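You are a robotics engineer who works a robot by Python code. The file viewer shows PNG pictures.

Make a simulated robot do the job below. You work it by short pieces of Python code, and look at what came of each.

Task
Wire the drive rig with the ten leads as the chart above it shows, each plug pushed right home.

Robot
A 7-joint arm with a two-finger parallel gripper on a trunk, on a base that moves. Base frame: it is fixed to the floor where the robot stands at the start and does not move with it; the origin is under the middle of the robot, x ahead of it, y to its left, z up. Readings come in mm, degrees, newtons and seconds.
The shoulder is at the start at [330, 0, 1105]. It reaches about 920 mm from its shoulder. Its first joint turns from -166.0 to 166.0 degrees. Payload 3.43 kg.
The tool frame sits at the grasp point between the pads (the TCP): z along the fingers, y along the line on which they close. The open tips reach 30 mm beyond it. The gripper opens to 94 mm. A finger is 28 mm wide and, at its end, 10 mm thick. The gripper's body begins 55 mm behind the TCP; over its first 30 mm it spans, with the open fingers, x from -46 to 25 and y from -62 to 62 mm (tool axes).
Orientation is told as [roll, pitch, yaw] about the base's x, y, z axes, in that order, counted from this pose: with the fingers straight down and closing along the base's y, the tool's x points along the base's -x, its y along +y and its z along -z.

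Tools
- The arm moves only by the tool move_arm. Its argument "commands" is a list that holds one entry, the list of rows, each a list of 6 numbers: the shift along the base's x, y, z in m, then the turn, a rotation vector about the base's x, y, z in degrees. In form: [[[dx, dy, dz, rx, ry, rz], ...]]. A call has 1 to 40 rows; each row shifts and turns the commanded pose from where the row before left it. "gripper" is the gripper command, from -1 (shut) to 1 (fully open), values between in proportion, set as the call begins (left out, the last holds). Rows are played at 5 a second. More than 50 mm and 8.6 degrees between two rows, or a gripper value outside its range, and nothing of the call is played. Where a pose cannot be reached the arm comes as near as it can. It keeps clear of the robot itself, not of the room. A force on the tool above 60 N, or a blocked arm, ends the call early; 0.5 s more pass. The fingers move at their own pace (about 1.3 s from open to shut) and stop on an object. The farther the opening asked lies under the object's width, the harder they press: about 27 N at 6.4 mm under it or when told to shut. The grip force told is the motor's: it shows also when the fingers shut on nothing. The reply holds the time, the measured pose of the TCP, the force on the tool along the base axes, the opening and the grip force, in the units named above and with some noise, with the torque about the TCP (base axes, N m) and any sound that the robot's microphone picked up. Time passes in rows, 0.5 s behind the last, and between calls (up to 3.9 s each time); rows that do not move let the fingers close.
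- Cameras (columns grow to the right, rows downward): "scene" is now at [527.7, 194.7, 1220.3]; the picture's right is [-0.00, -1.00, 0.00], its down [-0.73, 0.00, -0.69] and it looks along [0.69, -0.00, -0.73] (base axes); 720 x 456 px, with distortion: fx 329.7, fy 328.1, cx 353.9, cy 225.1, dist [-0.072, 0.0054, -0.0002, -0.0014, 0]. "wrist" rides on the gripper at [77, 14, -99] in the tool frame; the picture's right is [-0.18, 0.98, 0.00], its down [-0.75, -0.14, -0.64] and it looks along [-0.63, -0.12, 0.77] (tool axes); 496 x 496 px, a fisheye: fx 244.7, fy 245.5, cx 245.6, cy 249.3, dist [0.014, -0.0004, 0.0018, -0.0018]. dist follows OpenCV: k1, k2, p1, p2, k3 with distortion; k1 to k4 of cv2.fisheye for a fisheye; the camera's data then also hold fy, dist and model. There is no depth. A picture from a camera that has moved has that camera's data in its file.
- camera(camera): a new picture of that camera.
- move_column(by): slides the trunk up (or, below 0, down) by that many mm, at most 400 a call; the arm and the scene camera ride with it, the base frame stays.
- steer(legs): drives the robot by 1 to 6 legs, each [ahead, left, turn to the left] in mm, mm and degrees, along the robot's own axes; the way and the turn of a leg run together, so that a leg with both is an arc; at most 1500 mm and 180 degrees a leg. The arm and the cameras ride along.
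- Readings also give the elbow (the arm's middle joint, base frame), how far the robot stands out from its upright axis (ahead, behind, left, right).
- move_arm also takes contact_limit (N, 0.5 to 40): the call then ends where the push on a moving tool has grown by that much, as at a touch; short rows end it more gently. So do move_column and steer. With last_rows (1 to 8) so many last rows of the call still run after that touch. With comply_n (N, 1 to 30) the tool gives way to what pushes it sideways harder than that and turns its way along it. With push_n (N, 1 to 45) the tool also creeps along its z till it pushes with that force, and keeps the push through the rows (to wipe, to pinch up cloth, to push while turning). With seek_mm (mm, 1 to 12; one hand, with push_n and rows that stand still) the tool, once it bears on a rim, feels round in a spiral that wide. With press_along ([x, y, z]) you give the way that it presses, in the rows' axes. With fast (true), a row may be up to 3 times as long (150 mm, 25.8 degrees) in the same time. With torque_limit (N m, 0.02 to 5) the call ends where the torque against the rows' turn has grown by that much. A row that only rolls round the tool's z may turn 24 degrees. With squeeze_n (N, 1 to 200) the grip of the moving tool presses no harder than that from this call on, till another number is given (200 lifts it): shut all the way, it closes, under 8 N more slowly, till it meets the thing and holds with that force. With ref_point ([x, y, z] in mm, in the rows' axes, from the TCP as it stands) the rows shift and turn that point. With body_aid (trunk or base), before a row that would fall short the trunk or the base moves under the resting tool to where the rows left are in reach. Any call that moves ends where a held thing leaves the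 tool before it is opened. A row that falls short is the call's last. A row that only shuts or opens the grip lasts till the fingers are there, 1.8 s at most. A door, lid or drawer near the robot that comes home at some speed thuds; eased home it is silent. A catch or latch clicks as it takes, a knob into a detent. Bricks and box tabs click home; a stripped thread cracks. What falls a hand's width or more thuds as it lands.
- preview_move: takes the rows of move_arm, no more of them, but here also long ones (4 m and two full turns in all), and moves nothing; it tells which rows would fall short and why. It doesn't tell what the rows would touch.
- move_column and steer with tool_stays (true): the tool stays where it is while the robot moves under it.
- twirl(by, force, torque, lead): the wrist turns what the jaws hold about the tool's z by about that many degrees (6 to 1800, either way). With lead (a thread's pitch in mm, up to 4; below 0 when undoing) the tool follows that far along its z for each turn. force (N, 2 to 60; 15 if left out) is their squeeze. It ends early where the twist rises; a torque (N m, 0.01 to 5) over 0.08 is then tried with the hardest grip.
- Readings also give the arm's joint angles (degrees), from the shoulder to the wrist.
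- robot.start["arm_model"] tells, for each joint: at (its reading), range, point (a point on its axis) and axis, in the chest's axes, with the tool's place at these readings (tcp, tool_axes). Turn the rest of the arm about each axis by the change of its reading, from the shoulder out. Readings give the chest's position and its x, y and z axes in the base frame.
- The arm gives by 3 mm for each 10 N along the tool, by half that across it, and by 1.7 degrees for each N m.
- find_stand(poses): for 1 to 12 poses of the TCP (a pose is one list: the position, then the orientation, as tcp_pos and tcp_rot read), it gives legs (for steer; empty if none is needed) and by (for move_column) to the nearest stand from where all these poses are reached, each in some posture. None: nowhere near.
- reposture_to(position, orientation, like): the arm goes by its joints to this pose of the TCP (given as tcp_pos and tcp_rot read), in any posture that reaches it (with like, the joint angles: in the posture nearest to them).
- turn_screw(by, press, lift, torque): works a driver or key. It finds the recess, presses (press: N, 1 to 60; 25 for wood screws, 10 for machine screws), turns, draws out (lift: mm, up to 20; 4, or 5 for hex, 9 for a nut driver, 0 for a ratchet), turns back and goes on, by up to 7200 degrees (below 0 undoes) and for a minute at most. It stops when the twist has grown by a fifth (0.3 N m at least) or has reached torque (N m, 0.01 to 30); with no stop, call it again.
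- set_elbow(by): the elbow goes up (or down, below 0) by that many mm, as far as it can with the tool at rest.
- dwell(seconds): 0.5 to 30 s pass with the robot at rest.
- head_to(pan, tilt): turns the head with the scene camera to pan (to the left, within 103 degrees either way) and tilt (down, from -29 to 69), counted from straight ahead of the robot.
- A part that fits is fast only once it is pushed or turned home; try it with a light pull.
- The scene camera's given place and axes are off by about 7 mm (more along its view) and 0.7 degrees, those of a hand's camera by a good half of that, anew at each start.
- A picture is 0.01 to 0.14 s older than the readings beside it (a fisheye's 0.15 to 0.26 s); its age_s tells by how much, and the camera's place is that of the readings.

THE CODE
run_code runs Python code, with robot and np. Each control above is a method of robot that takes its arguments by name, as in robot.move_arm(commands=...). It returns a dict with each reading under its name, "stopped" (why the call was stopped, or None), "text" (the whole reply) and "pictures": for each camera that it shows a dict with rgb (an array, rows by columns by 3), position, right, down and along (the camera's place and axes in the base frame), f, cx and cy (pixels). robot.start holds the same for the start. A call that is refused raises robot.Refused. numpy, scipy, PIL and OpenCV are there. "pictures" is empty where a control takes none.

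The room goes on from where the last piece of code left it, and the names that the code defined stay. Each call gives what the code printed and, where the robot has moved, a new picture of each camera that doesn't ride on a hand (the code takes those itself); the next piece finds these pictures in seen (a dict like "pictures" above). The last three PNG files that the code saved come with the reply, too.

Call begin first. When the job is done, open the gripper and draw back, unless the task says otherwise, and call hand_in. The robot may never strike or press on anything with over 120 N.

Request:
begin()

```text
The code runs in /workdir/runs/start0.
time: 0.0
tcp_pos: [418.6, -220.5, 1056.8]
tcp_rot: [-0.1, 0.0, 0.0]
force: [-0.1, -0.5, 0.8]
torque: [0.0, 0.01, -0.05]
grip_width: 93.9
grip_force: 0.0
joint angles: [8.9, 90.4, 58.4, 135.0, -113.8, -111.4, -148.6]
elbow: [690.9, -89.7, 1125.9]
trunk travel left (down, up): [-300.0, 310.0]
robot x, y, heading: [4.7, 2.0, -0.1]
stands out: [765.0, 450.0, 290.0, 327.0]
chest position: [330.7, 0.8, 1104.5]
chest axes: [[1.0, 0.0, -0.0002], [0.0, 1.0, 0.0], [0.0002, 0.0, 1.0]]
head pan, tilt: [-0.2, 46.7]
at 0 s; pictures: scene
```

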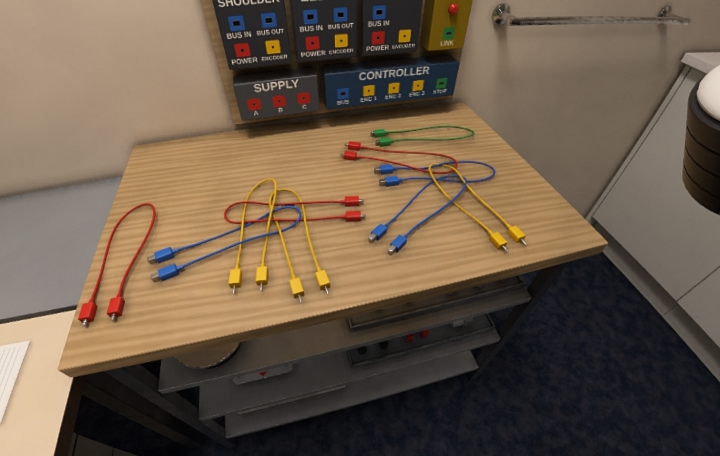

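```python
import numpy as np, cv2
from PIL import Image
print(robot.start.keys())
print(robot.start['arm_model'])
print(robot.start['text'])
def save(p,name,scale=1):
    im=Image.fromarray(p['rgb'] if isinstance(p,dict) else p)
    if scale!=1: im=im.resize((int(im.width*scale),int(im.height*scale)),Image.LANCZOS)
    im.save(name)
P0=robot.start['pictures']['scene']
print({k:v for k,v in P0.items() if k!='rgb'})
save(P0,'s0.png',2)
r=robot.head_to(pan=0,tilt=10)
print(r['text'])
r=robot.camera(camera='scene')
P1=r['pictures']['scene']
print({k:v for k,v in P1.items() if k!='rgb'})
save(P1,'s1.png',2)
```

```text
dict_keys(['stopped', 'text', 'time', 'tcp_pos', 'tcp_rot', 'force', 'torque', 'grip_width', 'grip_force', 'joint angles', 'elbow', 'trunk travel left (down, up)', 'robot x, y, heading', 'stands out', 'chest position', 'chest axes', 'head pan, tilt', 'pictures', 'arm_model'])
{'at': [8.88, 90.43, 58.44, 135.03, -113.79, -111.39, -148.58], 'range': [[-164.0, 164.0], [-66.0, 124.0], [-147.0, 147.0], [2.0, 147.0], [-164.0, 164.0], [-115.0, 115.0], [-172.0, 172.0]], 'point': [[-0.2, 0.0, 100.3], [-0.2, 0.0, 0.3], [109.8, -17.1, 1.1], [361.3, -88.8, 22.7], [300.2, -166.3, 75.2], [88.7, -219.8, 156.8], [88.8, -219.7, 86.8]], 'axis': [[0.0002, 0.0, -1.0], [-0.1543, -0.988, 0.0], [0.988, -0.1543, 0.0076], [-0.0743, -0.5181, -0.8521], [-0.7947, -0.4854, 0.3645], [-0.5213, 0.8534, -0.0001], [0.0002, 0.0001, -1.0]], 'slides': [False, False, False, False, False, False, False], 'tcp': [88.8, -219.7, -48.2], 'tool_axes': [[-1.0, 0.0001, -0.0002], [0.0001, 1.0, 0.0001], [0.0002, 0.0001, -1.0]]}
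time: 0.0
tcp_pos: [418.6, -220.5, 1056.8]
tcp_rot: [-0.1, 0.0, 0.0]
force: [-0.1, -0.5, 0.8]
torque: [0.0, 0.01, -0.05]
grip_width: 93.9
grip_force: 0.0
joint angles: [8.9, 90.4, 58.4, 135.0, -113.8, -111.4, -148.6]
elbow: [690.9, -89.7, 1125.9]
trunk travel left (down, up): [-300.0, 310.0]
robot x, y, heading: [4.7, 2.0, -0.1]
stands out: [765.0, 450.0, 290.0, 327.0]
chest position: [330.7, 0.8, 1104.5]
chest axes: [[1.0, 0.0, -0.0002], [0.0, 1.0, 0.0], [0.0002, 0.0, 1.0]]
head pan, tilt: [-0.2, 46.7]
{'position': array([ 527.7,  194.7, 1220.3]), 'right': array([-0.0038, -1.    ,  0.    ]), 'down': array([-0.7284,  0.0028, -0.6852]), 'along': array([ 0.6852, -0.0026, -0.7284]), 'f': 329.7, 'cx': 353.9, 'cy': 225.1, 'fy': 328.1, 'dist': array([-0.072 ,  0.0054, -0.0002, -0.0014,  0.    ]), 'model': 'radial', 'age_s': 0.107}
time: 1.4
tcp_pos: [418.6, -220.5, 1056.8]
tcp_rot: [-0.1, 0.0, 0.0]
force: [0.2, 0.4, 0.1]
torque: [0.0, -0.01, 0.02]
grip_width: 93.9
grip_force: 0.1
joint angles: [8.9, 90.4, 58.4, 135.0, -113.8, -111.4, -148.6]
elbow: [690.9, -89.7, 1125.9]
trunk travel left (down, up): [-300.0, 310.0]
robot x, y, heading: [4.7, 2.0, -0.1]
stands out: [765.0, 450.0, 290.0, 327.0]
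chest position: [330.7, 0.8, 1104.5]
chest axes: [[1.0, 0.0, -0.0002], [0.0, 1.0, 0.0], [0.0002, 0.0, 1.0]]
head pan, tilt: [-0.1, 10.2]
{'position': array([ 543.3,  194.9, 1282. ]), 'right': array([-0.0013, -1.    ,  0.    ]), 'down': array([-1.765e-01,  3.000e-04, -9.843e-01]), 'along': array([ 0.9843, -0.0013, -0.1765]), 'f': 329.7, 'cx': 353.9, 'cy': 225.1, 'fy': 328.1, 'dist': array([-0.072 ,  0.0054, -0.0002, -0.0014,  0.    ]), 'model': 'radial', 'age_s': 0.108}
at 1 s; pictures: scene, s0.png, s1.png
```

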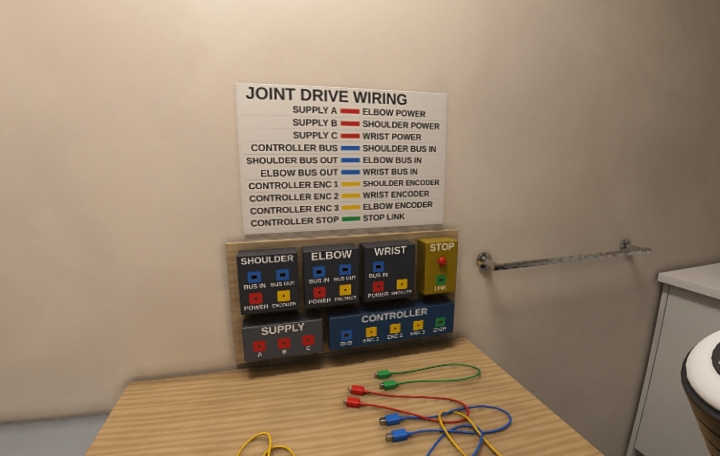

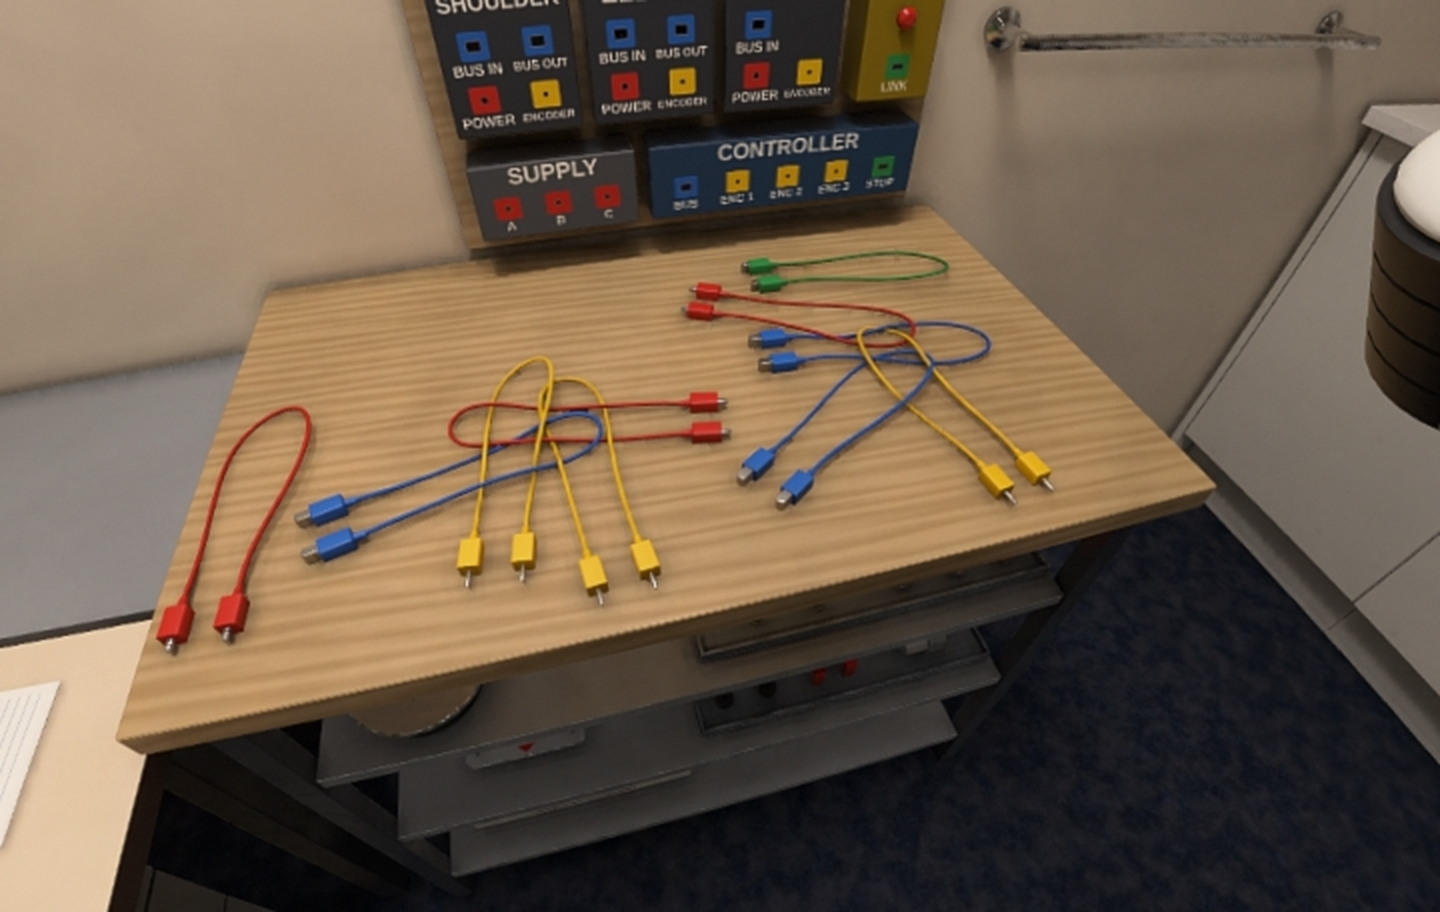

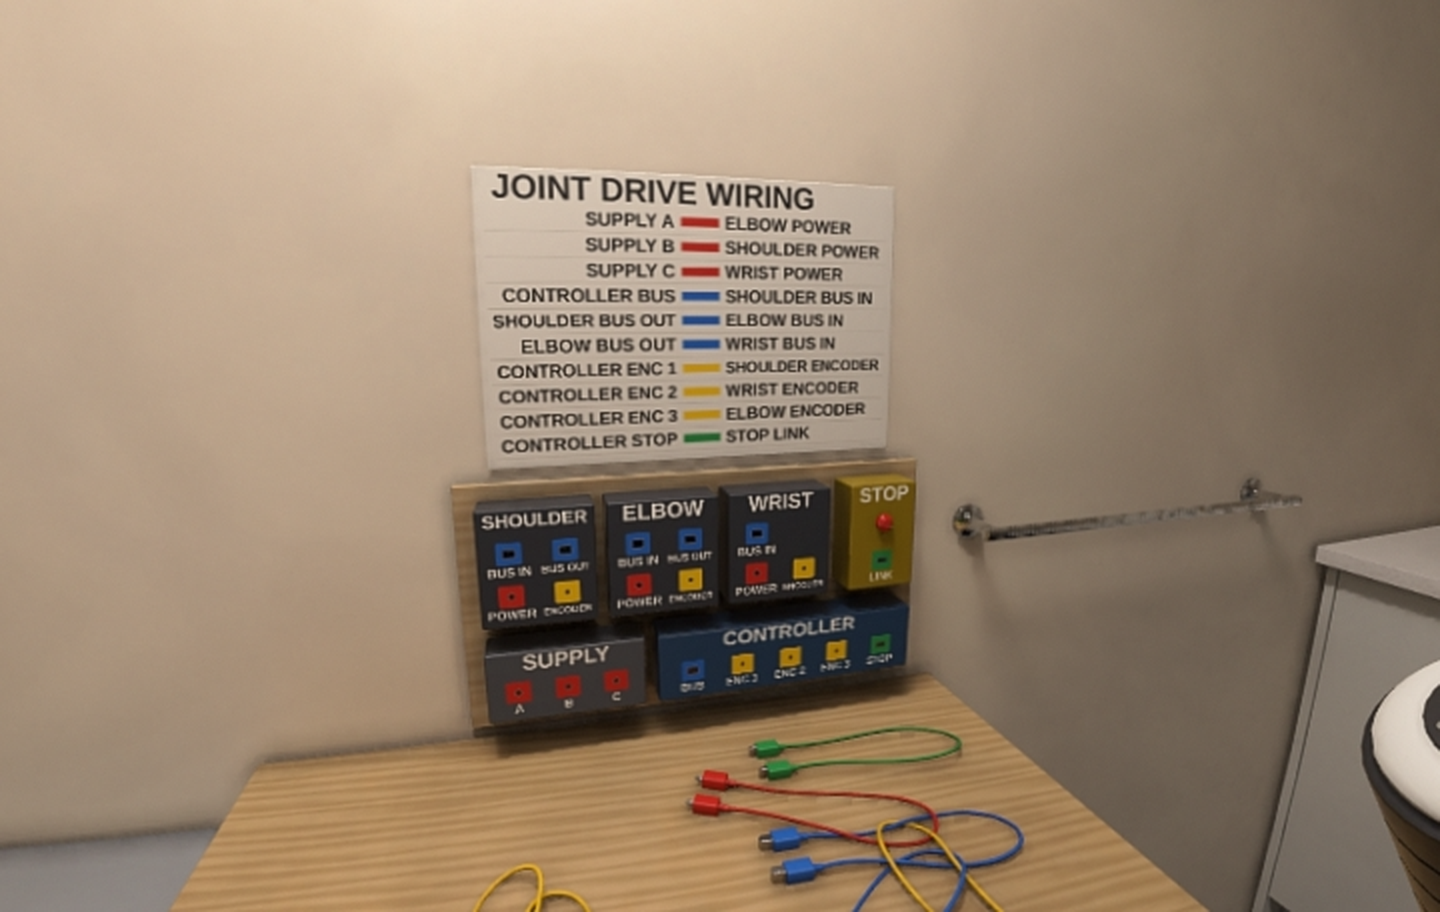

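```python
from scipy.spatial.transform import Rotation as Rot
from scipy.optimize import least_squares
def Kof(p): return np.array([[p['f'],0,p['cx']],[0,p.get('fy',p['f']),p['cy']],[0,0,1.]])
def Rof(p):
    M=np.array([p['right'],p['down'],p['along']],float).T
    U,_,Vt=np.linalg.svd(M); return U@Vt
def proj(p,X):
    X=np.atleast_2d(np.array(X,float))
    Xc=(X-p['position'])@Rof(p)
    d=np.array(p['dist'],float)
    if p['model']=='radial':
        x=Xc[:,0]/Xc[:,2]; y=Xc[:,1]/Xc[:,2]; r2=x*x+y*y
        k=1+d[0]*r2+d[1]*r2*r2+d[4]*r2**3
        xd=x*k+2*d[2]*x*y+d[3]*(r2+2*x*x); yd=y*k+d[2]*(r2+2*y*y)+2*d[3]*x*y
    else:
        r=np.hypot(Xc[:,0],Xc[:,1])+1e-12; th=np.arctan2(r,Xc[:,2]); t2=th*th
        td=th*(1+d[0]*t2+d[1]*t2**2+d[2]*t2**3+d[3]*t2**4)
        xd=td*Xc[:,0]/r; yd=td*Xc[:,1]/r
    return np.stack([p['f']*xd+p['cx'],p['fy']*yd+p['cy']],1)
def ray(p,uv):
    uv=np.atleast_2d(np.array(uv,float))
    d=np.array(p['dist'],float)
    if p['model']=='radial':
        n=cv2.undistortPointsIter(uv.reshape(-1,1,2),Kof(p),d,None,None,(3,100,1e-9)).reshape(-1,2)
        v=np.c_[n,np.ones(len(n))]
    else:
        xd=(uv[:,0]-p['cx'])/p['f']; yd=(uv[:,1]-p['cy'])/p['fy']; td=np.hypot(xd,yd)+1e-12
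        th=td.copy()
        for _ in range(20):
            t2=th*th; th=td/(1+d[0]*t2+d[1]*t2**2+d[2]*t2**3+d[3]*t2**4)
        v=np.c_[np.sin(th)*xd/td,np.sin(th)*yd/td,np.cos(th)]
    v=v@Rof(p).T
    return v/np.linalg.norm(v,axis=1,keepdims=True)
def onplane(p,uv,p0,n):
    v=ray(p,uv); n=np.array(n,float)
    t=((np.array(p0,float)-p['position'])@n)/(v@n)
    return p['position']+v*t[:,None]
def onz(p,uv,z): return onplane(p,uv,[0,0,z],[0,0,1])
def tri(obs):
    A=np.zeros((3,3)); b=np.zeros(3)
    for p,uv in obs:
        v=ray(p,uv)[0]; M=np.eye(3)-np.outer(v,v); A+=M; b+=M@p['position']
    X=np.linalg.solve(A,b)
    return X,[np.round(proj(p,X)[0]-uv,1) for p,uv in obs]
np.set_printoptions(precision=2,suppress=True,linewidth=150)
for a,b in [((508,209),(518,692)),((882,166),(880,644)),((472,46),(508,553)),((897,66),(881,559)),((760,267),(765,749)),((779,362),(794,871)),((268,292),(258,764)),((926,205),(929,674))]:
    print(tri([(P0,np.array(a)/2-.25),(P1,np.array(b)/2-.25)]))
r=robot.head_to(pan=70,tilt=50); PL=robot.camera(camera='scene')['pictures']['scene']; save(PL,'l.png')
r=robot.head_to(pan=-70,tilt=50); PR=robot.camera(camera='scene')['pictures']['scene']; save(PR,'r.png')
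r=robot.head_to(pan=0,tilt=40)
W0=robot.camera(camera='wrist')['pictures']['wrist']; save(W0,'w.png',1.5)
print({k:v for k,v in W0.items() if k!='rgb'})
```

```text
(array([1229.69,  415.21,  875.08]), [array([ 1.1, -0.2]), array([-1.1,  0.2])])
(array([1368.85,  -36.69,  865.13]), [array([ 1.3, -0.1]), array([-1.2,  0.1])])
(array([1233.13,  416.83, 1043.07]), [array([ 1.2, -0.1]), array([-1. ,  0.1])])
(array([1387.19,  -37.3 ,  981.08]), [array([ 1., -0.]), array([-0.9,  0.1])])
(array([1268.74,  124.78,  774.59]), [array([ 0.5, -0. ]), array([-0.5,  0. ])])
(array([1058.2 ,  116.99,  790.15]), [array([ 1.4, -0.1]), array([-1.6,  0.1])])
(array([1182.46,  709.16,  802.3 ]), [array([ 1.1, -0.3]), array([-1.3,  0.3])])
(array([1448.89, -136.27,  773.64]), [array([ 1.6, -0.1]), array([-1.6,  0.1])])
{'position': array([ 341.9, -205.6, 1154.7]), 'right': array([ 0.18,  0.98, -0.  ]), 'down': array([ 0.75, -0.14,  0.64]), 'along': array([ 0.63, -0.12, -0.77]), 'f': 244.7, 'cx': 245.6, 'cy': 249.3, 'fy': 245.5, 'dist': array([ 0.01, -0.  ,  0.  , -0.  ]), 'model': 'fisheye', 'age_s': 0.176}
at 8 s; pictures: scene, l.png, r.png, w.png
```

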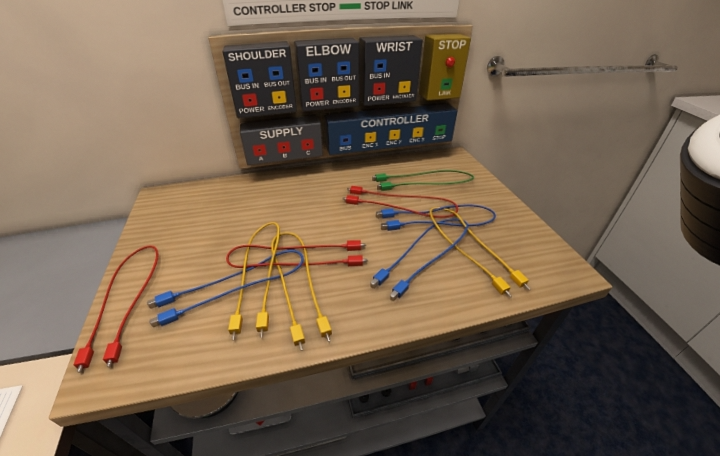

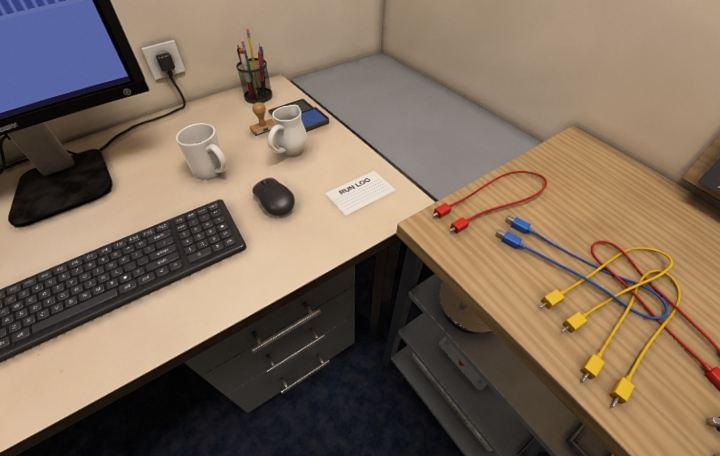

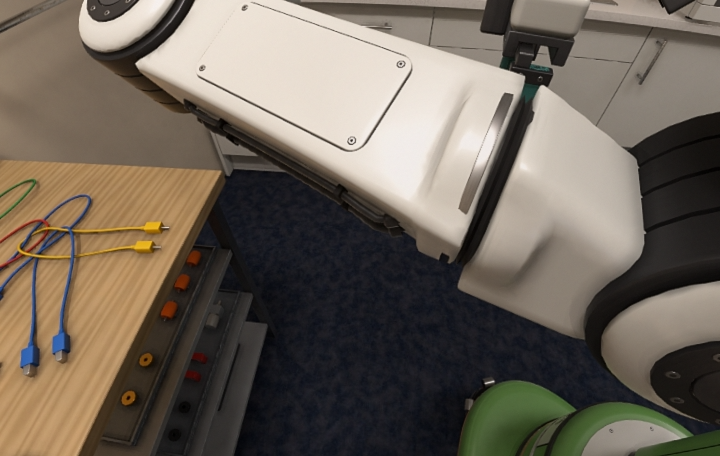

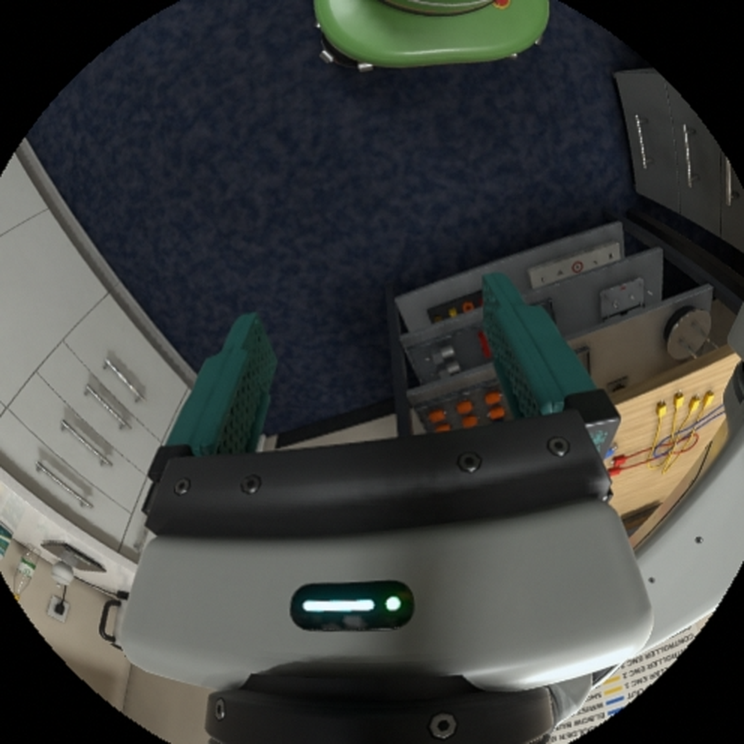

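```python
import datetime,time
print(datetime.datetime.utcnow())
PA=robot.camera(camera='scene')['pictures']['scene']
r=robot.move_column(by=250); print(r['text'])
r=robot.head_to(pan=0,tilt=45)
PB=robot.camera(camera='scene')['pictures']['scene']
save(PA,'a.png',2); save(PB,'b.png',2)
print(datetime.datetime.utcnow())
```

```text
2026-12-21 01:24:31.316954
time: 11.4
tcp_pos: [419.7, -220.9, 1304.3]
tcp_rot: [-0.1, 0.0, 0.0]
force: [0.3, 0.1, 0.8]
torque: [-0.01, -0.03, 0.0]
grip_width: 93.9
grip_force: 0.1
joint angles: [8.8, 90.6, 58.4, 134.9, -113.9, -111.3, -148.5]
elbow: [693.0, -88.7, 1379.7]
trunk travel left (down, up): [-550.0, 60.0]
robot x, y, heading: [4.7, 2.0, -0.1]
stands out: [765.0, 450.0, 290.0, 328.0]
chest position: [330.9, -0.3, 1353.1]
chest axes: [[1.0, 0.0, -0.0001], [0.0, 1.0, 0.0], [0.0001, 0.0, 1.0]]
head pan, tilt: [0.1, 40.1]
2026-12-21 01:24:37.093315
at 12 s; pictures: scene, a.png, b.png
```

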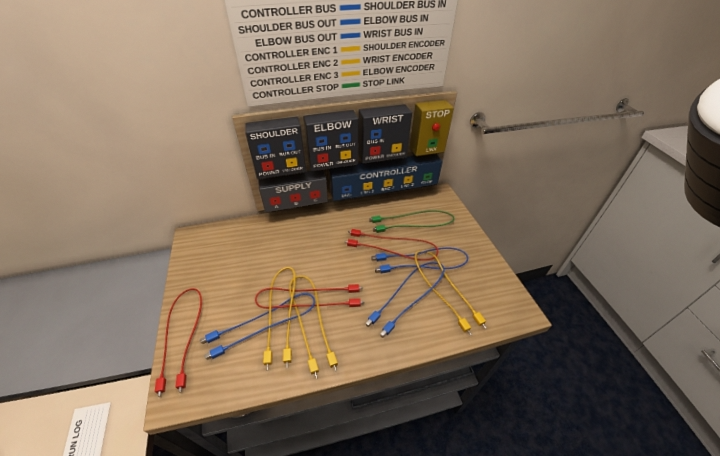

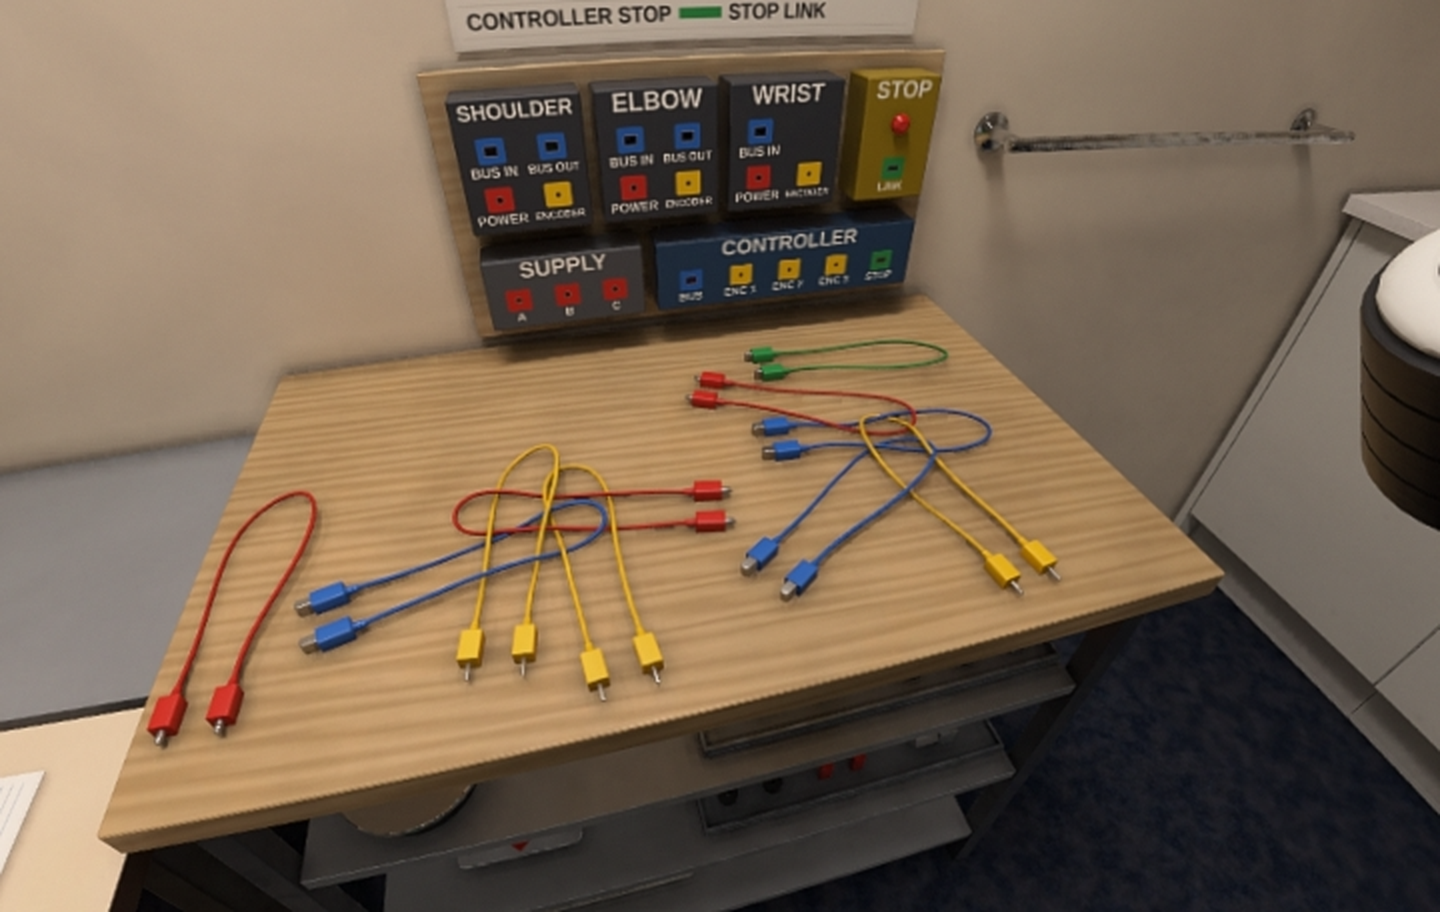

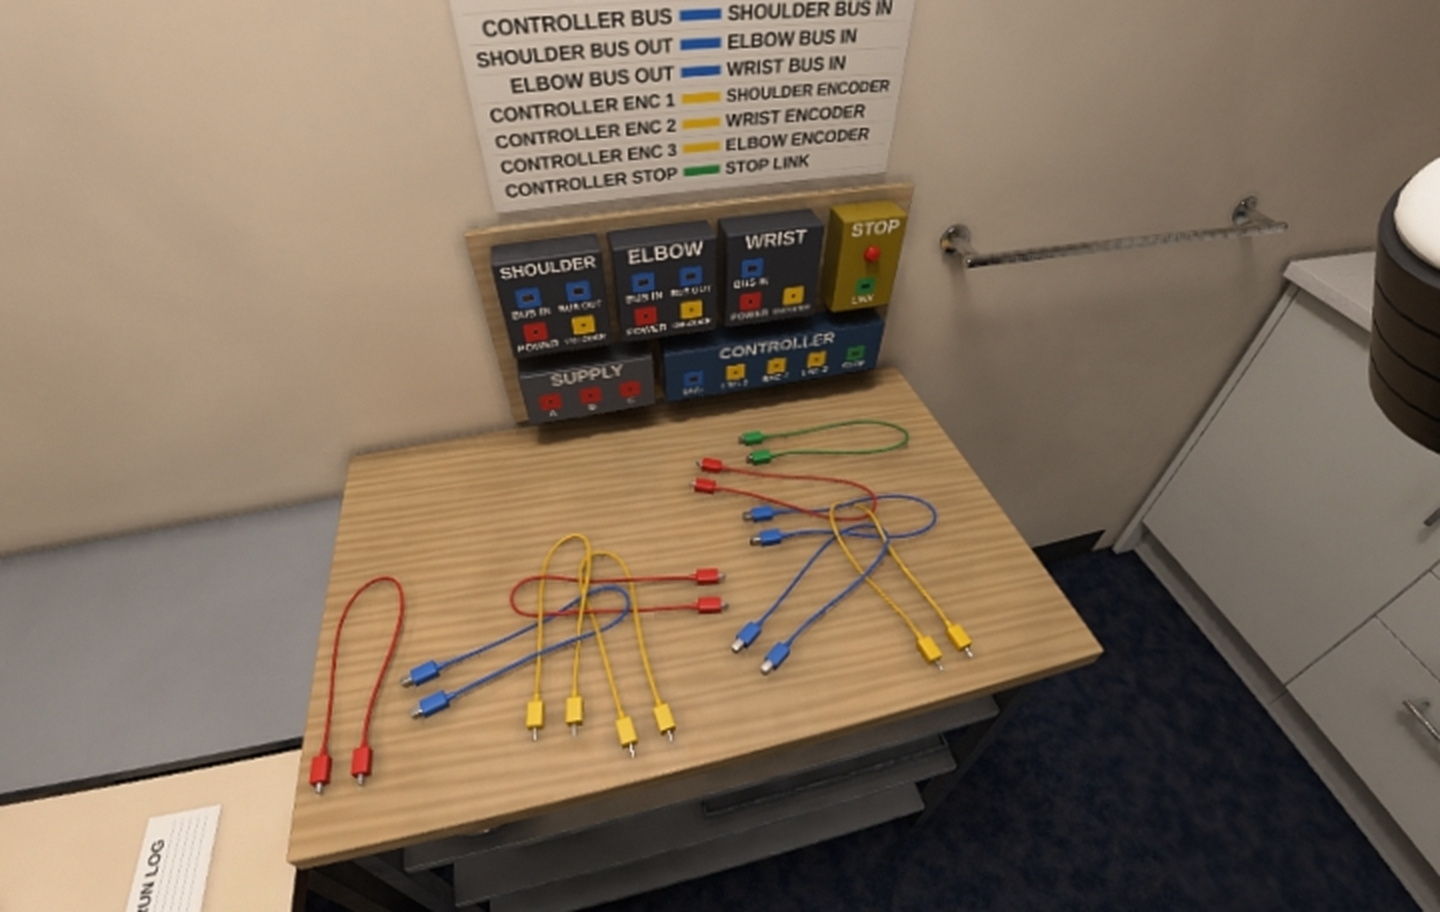

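```python
pts={'A':((519,299),(551,402)),'STOP':((880,259),(855,353)),'SHin':((490,151),(528,298)),'LINK':((892,167),(865,286)),'SHpow':((499,199),(535,332)),
'WRin':((760,131),(752,268)),'c_fl':((99,836),(289,860)),'c_fr':((1223,573),(1102,651)),'c_bl':((281,376),(351,455)),'c_br':((925,294),(893,368)),'y1':((470,648),(535,713)),'g1':((761,355),(751,438))}
T={}
for k,(a,b) in pts.items():
    T[k],e=tri([(PA,np.array(a)/2-.25),(PB,np.array(b)/2-.25)]); print(k,T[k],e)
for a,b in [('c_fl','c_fr'),('c_bl','c_br'),('A','STOP')]:
    d=T[a]-T[b]; print(a,b,np.linalg.norm(d),np.degrees(np.arctan2(-d[0],d[1])))
print('desk edge',onz(PL,[(400,233),(200,345),(15,447)],750))
print('base front?',onz(PR,[(465,455),(480,392),(520,380)],250))
```

```text
A [1204.51  408.74  889.41] [array([-0.1,  0. ]), array([ 0.1, -0. ])]
STOP [1318.8   -20.63  887.64] [array([0.1, 0. ]), array([-0.1, -0. ])]
SHin [1210.77  411.26 1048.63] [array([-0.1,  0. ]), array([ 0.1, -0. ])]
LINK [1317.11  -16.57 1002.1 ] [array([0.1, 0. ]), array([-0.1, -0. ])]
SHpow [1207.89  410.62 1001.51] [array([-0.2,  0. ]), array([ 0.1, -0. ])]
WRin [1280.64  140.95 1048.72] [array([0., 0.]), array([-0., -0.])]
c_fl [665.99 582.2  796.31] [array([-0.2,  0.3]), array([ 0.1, -0.2])]
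c_fr [ 877.83 -249.    802.47] [array([0.5, 0.3]), array([-0.3, -0.3])]
c_bl [1197.18  722.92  793.05] [array([ 0.2, -0.1]), array([-0.2,  0.1])]
c_br [1387.29 -109.82  806.21] [array([-0.8, -0.2]), array([0.7, 0.2])]
y1 [812.7  375.81 799.33] [array([-0.,  0.]), array([ 0., -0.])]
g1 [1222.49  132.93  804.34] [array([-0.4, -0. ]), array([0.3, 0. ])]
c_fl c_fr 857.7926772713232 14.29849287748069
c_bl c_br 854.2640418320891 12.85988370310376
A STOP 444.3266221022942 14.906041250651626
desk edge [[677.5  594.83 750.  ]
 [319.54 504.24 750.  ]
 [ 74.67 440.71 750.  ]]
base front? [[ 231.72  -35.42  250.  ]
 [ 216.97 -198.66  250.  ]
 [ 111.95 -266.81  250.  ]]
at 12 s; pictures: none, as the robot has not moved
```

```python
AM=robot.start['arm_model']
q0=np.array(AM['at']); QR=np.array(AM['range']); JP=np.array(AM['point']); JA=np.array(AM['axis']); JA=JA/np.linalg.norm(JA,axis=1,keepdims=True)
TA=np.array(AM['tool_axes']).T; TP=np.array(AM['tcp'])
def fk(q,full=False):
    R=np.eye(3); t=np.zeros(3); P=[];A=[]
    for i in range(7):
        P.append(R@JP[i]+t); A.append(R@JA[i])
        Ri=Rot.from_rotvec(JA[i]*np.radians(q[i]-q0[i])).as_matrix()
        ti=JP[i]-Ri@JP[i]
        t=R@ti+t; R=R@Ri
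    if full: return R@TP+t,R@TA,np.array(P),np.array(A)
    return R@TP+t,R@TA
for q in [np.zeros(7),[0,45,0,90,0,45,0],[0,45,0,90,0,-45,0]]:
    p,R,P,A=fk(np.array(q,float),True); print(q,p,'\n',R,'\n',np.c_[P,A])
```

```text
[0. 0. 0. 0. 0. 0. 0.] [  -0.19  -64.55 -904.84] 
 [[-1.  0.  0.]
 [ 0.  1.  0.]
 [-0.  0. -1.]] 
 [[  -0.2     0.    100.3     0.      0.     -1.  ]
 [  -0.2    -0.      0.3     0.     -1.      0.  ]
 [  -0.23    0.07 -111.02    0.     -0.     -1.  ]
 [  37.36    0.02 -370.73    0.     -1.     -0.  ]
 [  -0.12    0.07 -476.04    0.      0.     -1.  ]
 [  -0.06  -64.5  -699.84   -0.     -1.     -0.  ]
 [  -0.17  -64.53 -769.84    0.      0.     -1.  ]]
[0, 45, 0, 90, 0, 45, 0] [548.02 -64.55 175.75] 
 [[ 1. -0. -0.]
 [ 0.  1. -0.]
 [ 0.  0.  1.]] 
 [[  -0.2     0.    100.3     0.      0.     -1.  ]
 [  -0.2    -0.      0.3     0.     -1.      0.  ]
 [  78.49    0.08  -78.44    0.71    0.     -0.71]
 [ 288.71    0.04 -235.5     0.     -1.     -0.  ]
 [ 389.68    0.09 -187.53    0.71    0.      0.71]
 [ 547.89  -64.48  -29.25    0.     -1.     -0.  ]
 [ 548.01  -64.52   40.75   -0.     -0.      1.  ]]
[0, 45, 0, 90, 0, -45, 0] [752.89 -64.51 -29.37] 
 [[ 0. -0.  1.]
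 [ 0.  1.  0.]
 [-1.  0.  0.]] 
 [[  -0.2     0.    100.3     0.      0.     -1.  ]
 [  -0.2    -0.      0.3     0.     -1.      0.  ]
 [  78.49    0.08  -78.44    0.71    0.     -0.71]
 [ 288.71    0.04 -235.5     0.     -1.     -0.  ]
 [ 389.68    0.09 -187.53    0.71    0.      0.71]
 [ 547.89  -64.48  -29.25    0.     -1.     -0.  ]
 [ 617.89  -64.51  -29.36    1.      0.      0.  ]]
at 12 s; pictures: none, as the robot has not moved
```

```python
R0=np.diag([-1.,1,-1])
def Rz(a): return Rot.from_euler('z',a,degrees=True).as_matrix()
def Ry(a): return Rot.from_euler('y',a,degrees=True).as_matrix()
def Rx(a): return Rot.from_euler('x',a,degrees=True).as_matrix()
def Rtool(yaw,tilt,roll=0): # plug points along yaw; fingers lean toward the plug's tip; camera on the cable side
    return Rz(yaw)@Rx(roll)@Ry(-tilt)@R0
print(Rtool(0,35))
def ik(p,R,qs,w=None,it=60):
    q=np.array(qs,float); mid=QR.mean(1); half=(QR[:,1]-QR[:,0])/2
    for k in range(it):
        pc,Rc,P,A=fk(q,True)
        e=np.r_[(p-pc)/200,Rot.from_matrix(R@Rc.T).as_rotvec()]
        J=np.r_[np.cross(A,pc-P).T/200,A.T]
        Ji=J.T@np.linalg.inv(J@J.T+1e-3*np.eye(6))
        g=-((q-mid)/half)**5*0.3
        dq=Ji@e+(np.eye(7)-np.linalg.pinv(J)@J)@g*(k<it-10)
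        dq*=min(1,0.3/(np.abs(dq).max()+1e-9))
        q=np.clip(q+np.degrees(dq),QR[:,0],QR[:,1])
    pc,Rc,P,A=fk(q,True)
    err=np.linalg.norm(p-pc)+200*np.linalg.norm(Rot.from_matrix(R@Rc.T).as_rotvec())
    return q,err,P
tests=[('A',1250,95,889,0),('STOP',1250,-350,889,0),('SHin',1250,95,1049,0),('LINK',1250,-345,1002,0),('R1',860,370,805,180),('B1',900,290,805,100),('Y2',850,50,805,180),('R2',980,-40,805,-100),('B2',900,-100,805,130),('Y3',860,-290,805,-165),('G',1180,-170,805,90),('mid',950,-100,805,0)]
for sh in [(560,-130,1200),(620,-130,1250),(620,-60,1250),(680,-100,1300)]:
    print(sh)
    for n,a,l,z,yaw in tests:
        R=Rtool(yaw,35); p=np.array([a,l,z])-22*R[:,2]-np.array(sh)
        best=None
        for s in ([30,80,90,80,-90,-70,30],[30,80,90,80,-90,-70,150],[30,80,90,80,-90,-70,-140]):
            q,err,P=ik(p,R,s,it=40)
            m=np.min(np.minimum(q-QR[:,0],QR[:,1]-q))-err*5
            if best is None or m>best[0]: best=(m,q,err,P[3]+sh)
        print('  ',n,np.round(best[1]),round(best[2],1),np.round(best[3]))
```

```text
[[-0.82  0.    0.57]
 [ 0.    1.    0.  ]
 [-0.57  0.   -0.82]]
(560, -130, 1200)
   A [-55.  71.  78.  60. -66. -55.  -3.] 0.0 [ 792.  139. 1089.]
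   STOP [-13.  77.  84.  62. -47. -67. -55.] 0.0 [ 921.  -88. 1119.]
   SHin [-55.  84.  72.  63. -73. -68.  -6.] 0.0 [ 801.  153. 1173.]
   LINK [-14.  85.  78.  66. -53. -77. -52.] 0.0 [ 928.  -75. 1173.]
   R1 [ -65.   76.   99.   22.  -70. -100. -139.] 0.0 [ 746.  179. 1105.]
   B1 [ -87.   77.  104.   92.  -43.  -90. -113.] 0.0 [ 618.  226. 1107.]
   Y2 [-70.  81. 116.  90. -94. -97. 158.] 0.0 [ 718.  199. 1125.]
   R2 [ -74.   63.   97.   82. -100.  -80.   94.] 0.0 [ 686.  176. 1028.]
   B2 [-37.  85. 120.  96. -88. -95. 170.] 0.0 [ 873.   67. 1151.]
   Y3 [-37.  66. 105.  93. -99. -87. 108.] 0.0 [ 851.   41. 1041.]
   G [  -6.   76.   95.   35.  -56.  -94. -123.] 0.0 [ 921. -129. 1106.]
   mid [-74.  72. 114. 131. -28. -70. -69.] 0.0 [ 686.  196. 1070.]
(620, -130, 1250)
   A [-65.  66.  84.  73. -61. -54.  -9.] 0.0 [ 798.  164. 1106.]
   STOP [-17.  72.  89.  76. -41. -70. -66.] 0.0 [ 969.  -61. 1138.]
   SHin [-65.  80.  77.  79. -70. -66. -13.] 0.0 [ 806.  188. 1192.]
   LINK [-19.  83.  86.  81. -52. -77. -65.] 0.0 [ 981.  -45. 1210.]
   R1 [ -76.   72.  102.   35.  -68.  -97. -144.] 0.0 [ 743.  201. 1131.]
   B1 [ -96.   70.  107.   97.  -34.  -89. -111.] 0.0 [ 617.  217. 1113.]
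   Y2 [-76.  77. 122.  95. -87. -92. 156.] 0.0 [ 737.  209. 1147.]
   R2 [-83.  60. 105.  88. -95. -77.  96.] 0.0 [ 692.  179. 1054.]
   B2 [-39.  80. 126. 101. -83. -91. 162.] 0.0 [ 921.   73. 1166.]
   Y3 [-41.  60. 111.  98. -91. -84. 104.] 0.0 [ 878.   50. 1051.]
   G [ -14.   71.   99.   52.  -55.  -96. -134.] 0.0 [ 968.  -84. 1126.]
   mid [-86.  64. 125. 135. -16. -70. -65.] 0.0 [ 671.  191. 1067.]
(620, -60, 1250)
   A [-62.  66.  85.  80. -53. -57. -21.] 0.0 [ 814.  221. 1100.]
   STOP [ -6.  73.  87.  67. -41. -70. -68.] 0.0 [ 977.  -58. 1144.]
   SHin [-61.  80.  78.  86. -66. -68. -24.] 0.0 [ 828.  245. 1195.]
   LINK [ -9.  84.  86.  73. -51. -77. -67.] 0.0 [ 990.  -41. 1213.]
   R1 [ -82.   74.  108.   57.  -73.  -99. -160.] 0.0 [ 706.  284. 1137.]
   B1 [ -93.   70.  110.  106.  -34.  -96. -121.] 0.0 [ 636.  285. 1109.]
   Y2 [-70.  74. 122. 100. -88. -91. 145.] 0.0 [ 769.  261. 1132.]
   R2 [-79.  58. 107.  94. -92. -72.  86.] 0.0 [ 713.  237. 1045.]
   B2 [-29.  77. 123.  98. -86. -92. 156.] 0.0 [ 947.   87. 1150.]
   Y3 [-30.  57. 106.  93. -91. -83.  99.] 0.0 [ 903.   60. 1040.]
   G [  -3.   71.   97.   42.  -57.  -96. -135.] 0.0 [ 971.  -82. 1126.]
   mid [-65.  65. 125. 135. -13. -81. -83.] 0.0 [ 783.  224. 1072.]
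(680, -100, 1300)
   A [-73.  61.  91.  86. -52. -53. -17.] 0.0 [ 809.  201. 1122.]
   STOP [-16.  67.  93.  83. -34. -73. -75.] 0.0 [1019.  -43. 1156.]
   SHin [-73.  76.  84.  95. -64. -65. -22.] 0.0 [ 821.  235. 1215.]
   LINK [-17.  80.  91.  90. -47. -79. -77.] 0.0 [1040.  -26. 1238.]
   R1 [ -87.   68.  104.   50.  -63.  -96. -151.] 0.0 [ 733.  238. 1151.]
   B1 [-107.   63.  113.  104.  -24.  -89. -111.] 0.0 [ 618.  219. 1117.]
   Y2 [-80.  72. 129. 101. -80. -88. 151.] 0.0 [ 767.  235. 1162.]
   R2 [-94.  52. 112.  94. -85. -76.  96.] 0.0 [ 695.  186. 1061.]
   B2 [-36.  73. 131. 103. -78. -88. 153.] 0.0 [ 978.   79. 1167.]
   Y3 [-41.  52. 116.  99. -82. -80. 100.] 0.0 [ 913.   59. 1057.]
   G [ -14.   64.   99.   60.  -50.  -98. -143.] 0.0 [1011.  -54. 1135.]
   mid [-85.  61. 140. 136.  -1. -72. -76.] 0.0 [ 733.  208. 1097.]
at 12 s; pictures: none, as the robot has not moved
```

```python
for sh in [(600,-130,1250),(600,-60,1250)]:
    print(sh)
    for n,a,l,z,yaw in tests:
        R=Rtool(yaw,35); p=np.array([a,l,z])-22*R[:,2]-np.array(sh)
        best=None
        for s in ([30,80,-90,80,90,-70,30],[30,80,-90,80,90,-70,150],[30,80,-90,80,90,-70,-140]):
            q,err,P=ik(p,R,s,it=40)
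            m=np.min(np.minimum(q-QR[:,0],QR[:,1]-q))-err*5
            if best is None or m>best[0]: best=(m,q,err,P[3]+sh)
        print('  ',n,np.round(best[1]),round(best[2],1),np.round(best[3]))
```

```text
(600, -130, 1250)
   A [ 16.  64. -93.  85.  30. -75.  77.] 0.0 [ 928. -187. 1084.]
   STOP [ 63.  64. -92.  89.  46. -57.  32.] 0.0 [ 783. -410. 1085.]
   SHin [ 18.  84. -92.  96.  49. -82.  81.] 0.0 [ 962. -208. 1210.]
   LINK [ 64.  75. -88.  97.  55. -64.  36.] 0.0 [ 791. -436. 1154.]
   R1 [-28.  64. -82.  57.  98. -86. -98.] 0.0 [ 878.   60. 1089.]
   B1 [ 18.  38. -96. 110.  46. -68. -12.] 0.0 [ 828. -166.  957.]
   Y2 [  30.   67. -112.  116.   95.  -82.  -93.] 0.0 [ 908. -271. 1094.]
   R2 [  14.   84. -127.  109.   82.  -91. -161.] 0.0 [ 962. -191. 1188.]
   B2 [  71.   63. -113.  122.   89.  -77.  -78.] 0.0 [ 736. -426. 1070.]
   Y3 [  67.   81. -126.  119.   87.  -90. -140.] 0.0 [ 769. -453. 1173.]
   G [ 47.  59. -81.  70.  92. -75. -74.] 0.0 [ 846. -340. 1064.]
   mid [  82.   52. -145.  134.   -7.  -80.   78.] 0.0 [ 662. -397.  997.]
(600, -60, 1250)
   A [ 27.  63. -95.  91.  29. -74.  73.] 0.0 [ 910. -174. 1077.]
   STOP [ 64.  62. -84.  80.  51. -57.  17.] 0.0 [ 777. -339. 1078.]
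   SHin [ 28.  84. -92. 102.  49. -81.  77.] 0.0 [ 944. -198. 1207.]
   LINK [ 66.  73. -82.  89.  59. -64.  23.] 0.0 [ 780. -369. 1145.]
   R1 [-12.  63. -91.  78.  99. -84. -92.] 0.0 [ 914.   46. 1080.]
   B1 [  35.   38. -105.  118.   48.  -70.  -17.] 0.0 [ 802. -157.  952.]
   Y2 [  41.   70. -116.  121.   94.  -83.  -98.] 0.0 [ 881. -259. 1107.]
   R2 [  23.   86. -131.  114.   77.  -89. -164.] 0.0 [ 949. -180. 1200.]
   B2 [  77.   66. -113.  118.   94.  -80.  -88.] 0.0 [ 706. -379. 1089.]
   Y3 [  73.   83. -126.  114.   85.  -91. -150.] 0.0 [ 737. -400. 1182.]
   G [ 48.  61. -79.  60.  94. -79. -84.] 0.0 [ 847. -279. 1077.]
   mid [  95.   56. -145.  135.   -4.  -70.   68.] 0.0 [ 595. -350. 1016.]
at 12 s; pictures: none, as the robot has not moved
```

```python
r=robot.steer(legs=[[0,0,14.6],[245,-125,0]]); print(r['text'])
r=robot.move_column(by=-70); print(r['text'])
r=robot.head_to(pan=-18,tilt=50)
PC=robot.camera(camera='scene')['pictures']['scene']; save(PC,'a.png',2)
```

```text
time: 16.1
tcp_pos: [721.3, -157.9, 1306.3]
tcp_rot: [0.0, 0.2, 15.2]
force: [-0.9, 0.6, 0.2]
torque: [0.02, -0.02, 0.06]
grip_width: 93.9
grip_force: 0.1
joint angles: [8.8, 90.6, 58.3, 134.9, -114.0, -111.4, -148.5]
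elbow: [949.5, 43.6, 1375.7]
trunk travel left (down, up): [-548.0, 62.0]
robot x, y, heading: [257.0, -55.6, 15.4]
stands out: [765.0, 450.0, 335.0, 346.0]
chest position: [577.9, 31.5, 1352.8]
chest axes: [[0.9651, 0.2617, -0.0003], [-0.2617, 0.9651, 0.0001], [0.0003, 0.0, 1.0]]
head pan, tilt: [0.1, 45.0]
time: 17.5
tcp_pos: [720.5, -157.2, 1236.6]
tcp_rot: [0.0, 0.1, 15.2]
force: [-0.4, 0.3, -0.4]
torque: [0.0, 0.02, -0.02]
grip_width: 93.9
grip_force: 0.1
joint angles: [8.9, 90.7, 58.3, 134.8, -114.0, -111.3, -148.5]
elbow: [949.0, 38.9, 1306.0]
trunk travel left (down, up): [-478.0, 132.0]
robot x, y, heading: [256.5, -55.5, 15.4]
stands out: [765.0, 450.0, 335.0, 346.0]
chest position: [577.6, 30.8, 1283.2]
chest axes: [[0.9651, 0.2617, -0.0002], [-0.2617, 0.9651, 0.0], [0.0002, 0.0, 1.0]]
head pan, tilt: [0.1, 45.0]
at 19 s; pictures: scene, a.png
```

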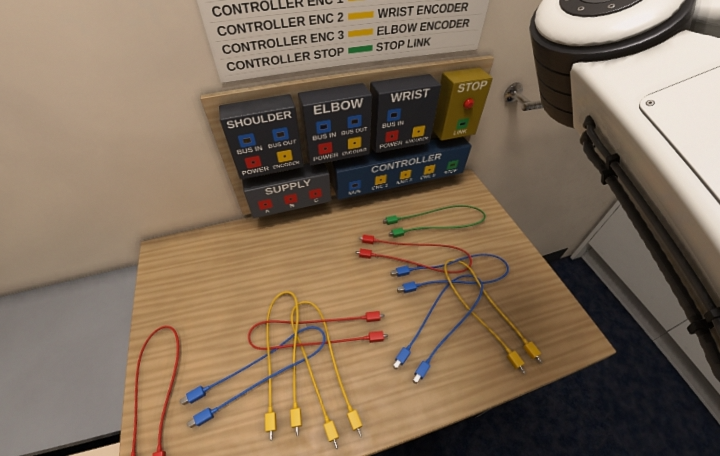

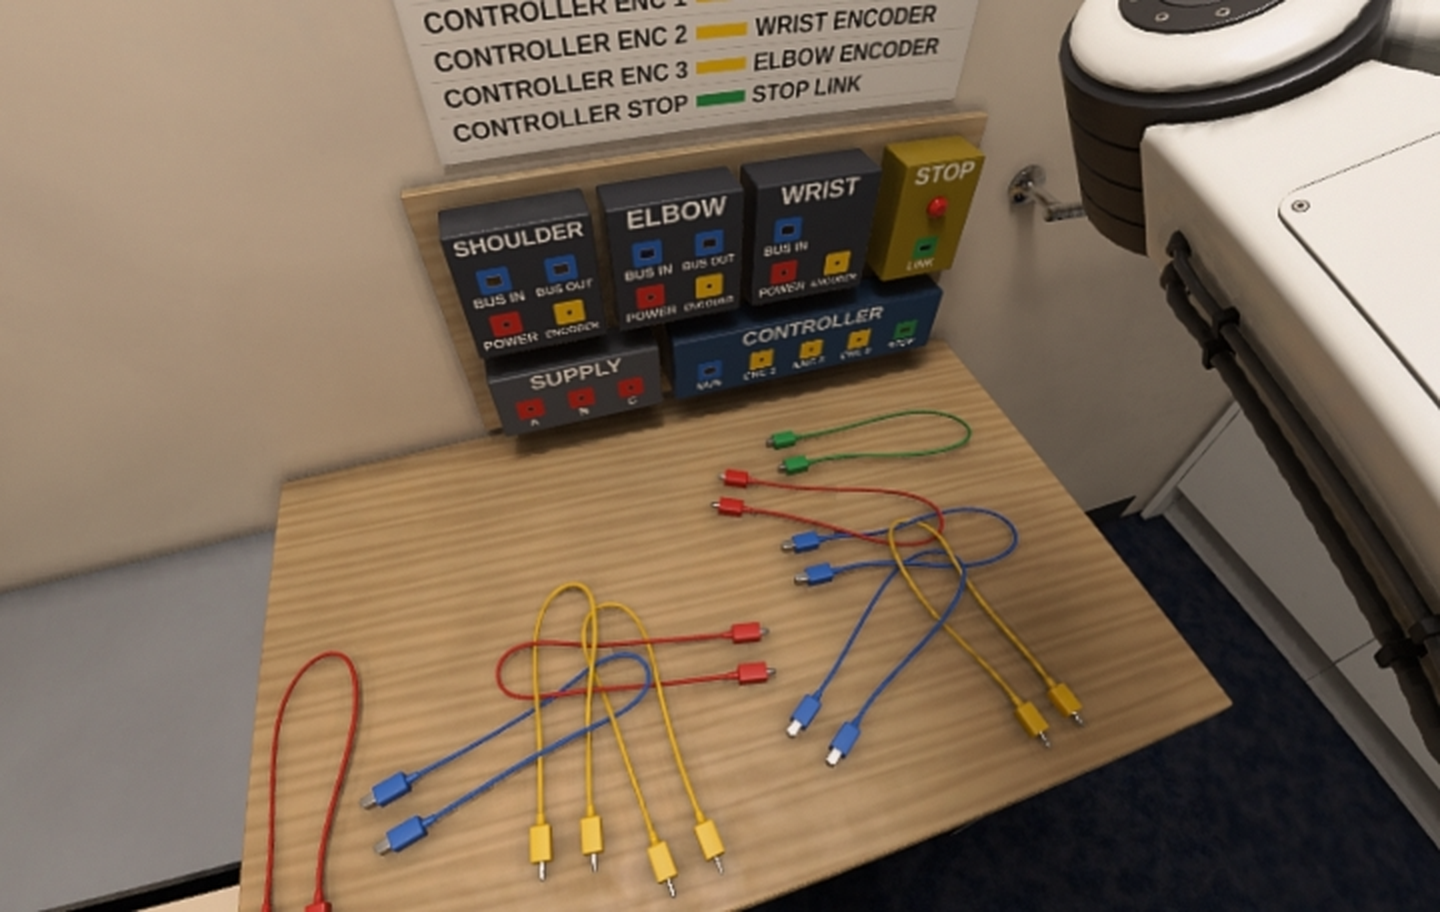

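```python
H=14.5; RW=Rz(H)
def w2b(p): return np.array(p,float)@RW.T
def b2w(p): return np.array(p,float)@RW
def rpy2R(rpy): return Rot.from_euler('xyz',rpy,degrees=True).as_matrix()@R0
def R2rpy(R): return Rot.from_matrix(R@R0.T).as_euler('xyz',degrees=True)
S={'r':None}
def upd(r):
    S['r']=r; return r
def pose(r=None):
    r=r or S['r']; return b2w(r['tcp_pos']),RW.T@rpy2R(r['tcp_rot'])
def ypt(R):
    M=R@R0.T; y,p,ro=Rot.from_matrix(M).as_euler('ZYX',degrees=True); return np.array([y,-p,ro])
def st(r=None,tag=''):
    r=r or S['r']; p,R=pose(r)
    print(tag,'t',r['time'],'p',np.round(p,1),'ypt',np.round(ypt(R),1),'F',np.round(b2w(r['force']),1),'w',r['grip_width'],r['grip_force'],'q',np.round(r['joint angles']).astype(int),'stop:',r['stopped'])
def cam(name):
    r=robot.camera(camera=name); p=dict(r['pictures'][name])
    for k in ('position','right','down','along'): p[k]=b2w(p[k])
    p['name']=name
    if 'tcp_pos' in r: upd(r)
    p['tcp']=pose(); 
    return p
r=robot.camera(camera='wrist'); print(r.keys()); print(r['text'])
upd(robot.dwell(seconds=0.5)); st()
chest=b2w(S['r']['chest position']); print(chest)
Rt=Rtool(0,35); pt=np.array([1020,-130,1100.])
q,err,P=ik(pt-chest,Rt,[50,80,-90,100,60,-70,50]); print(q,err,P+chest)
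r=upd(robot.reposture_to(position=list(w2b(pt)),orientation=list(R2rpy(RW@Rt)),like=list(q))); print(r['text']); st()
W1=cam('wrist'); save(W1,'w.png',2)
```

```text
dict_keys(['stopped', 'text', 'taken', 'pictures'])
taken
 t 19.3 p [ 658.3 -332.5 1236.3] ypt [ 0.7 -0.1  0. ] F [-0.3 -0.8 -0.1] w 93.9 0.1 q [   9   91   58  135 -114 -111 -148] stop: None
[ 566.91 -114.8  1283.2 ]
[ 65.88  85.11 -99.25 144.43  45.04 -82.64  81.78] 7.026700947673889e-13 [[ 566.71 -114.8  1383.5 ]
 [ 566.72 -114.78 1283.5 ]
 [ 612.12 -215.98 1273.95]
 [ 751.51 -436.52 1245.82]
 [ 807.65 -340.3  1236.54]
 [ 902.43 -129.86 1267.93]
 [ 942.59 -129.99 1210.6 ]]
time: 31.6
tcp_pos: [1020.3, 128.7, 1099.5]
tcp_rot: [0.1, -35.4, 14.3]
force: [0.5, -0.5, -0.2]
torque: [0.03, 0.02, 0.03]
grip_width: 93.9
grip_force: 0.0
joint angles: [66.7, 80.7, -98.8, 144.2, 42.8, -85.4, 79.5]
elbow: [831.7, -231.2, 1226.8]
trunk travel left (down, up): [-478.0, 132.0]
robot x, y, heading: [256.5, -55.5, 15.4]
stands out: [813.0, 450.0, 335.0, 389.0]
chest position: [577.9, 31.2, 1289.2]
chest axes: [[0.9651, 0.2617, -0.0002], [-0.2617, 0.9651, 0.0], [0.0002, 0.0, 1.0]]
head pan, tilt: [-18.1, 49.9]
 t 31.6 p [1020.  -130.9 1099.5] ypt [-0.2 35.4  0.1] F [ 0.4 -0.6 -0.2] w 93.9 0.0 q [ 67  81 -99 144  43 -85  80] stop: None
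at 32 s; pictures: scene, w.png
```

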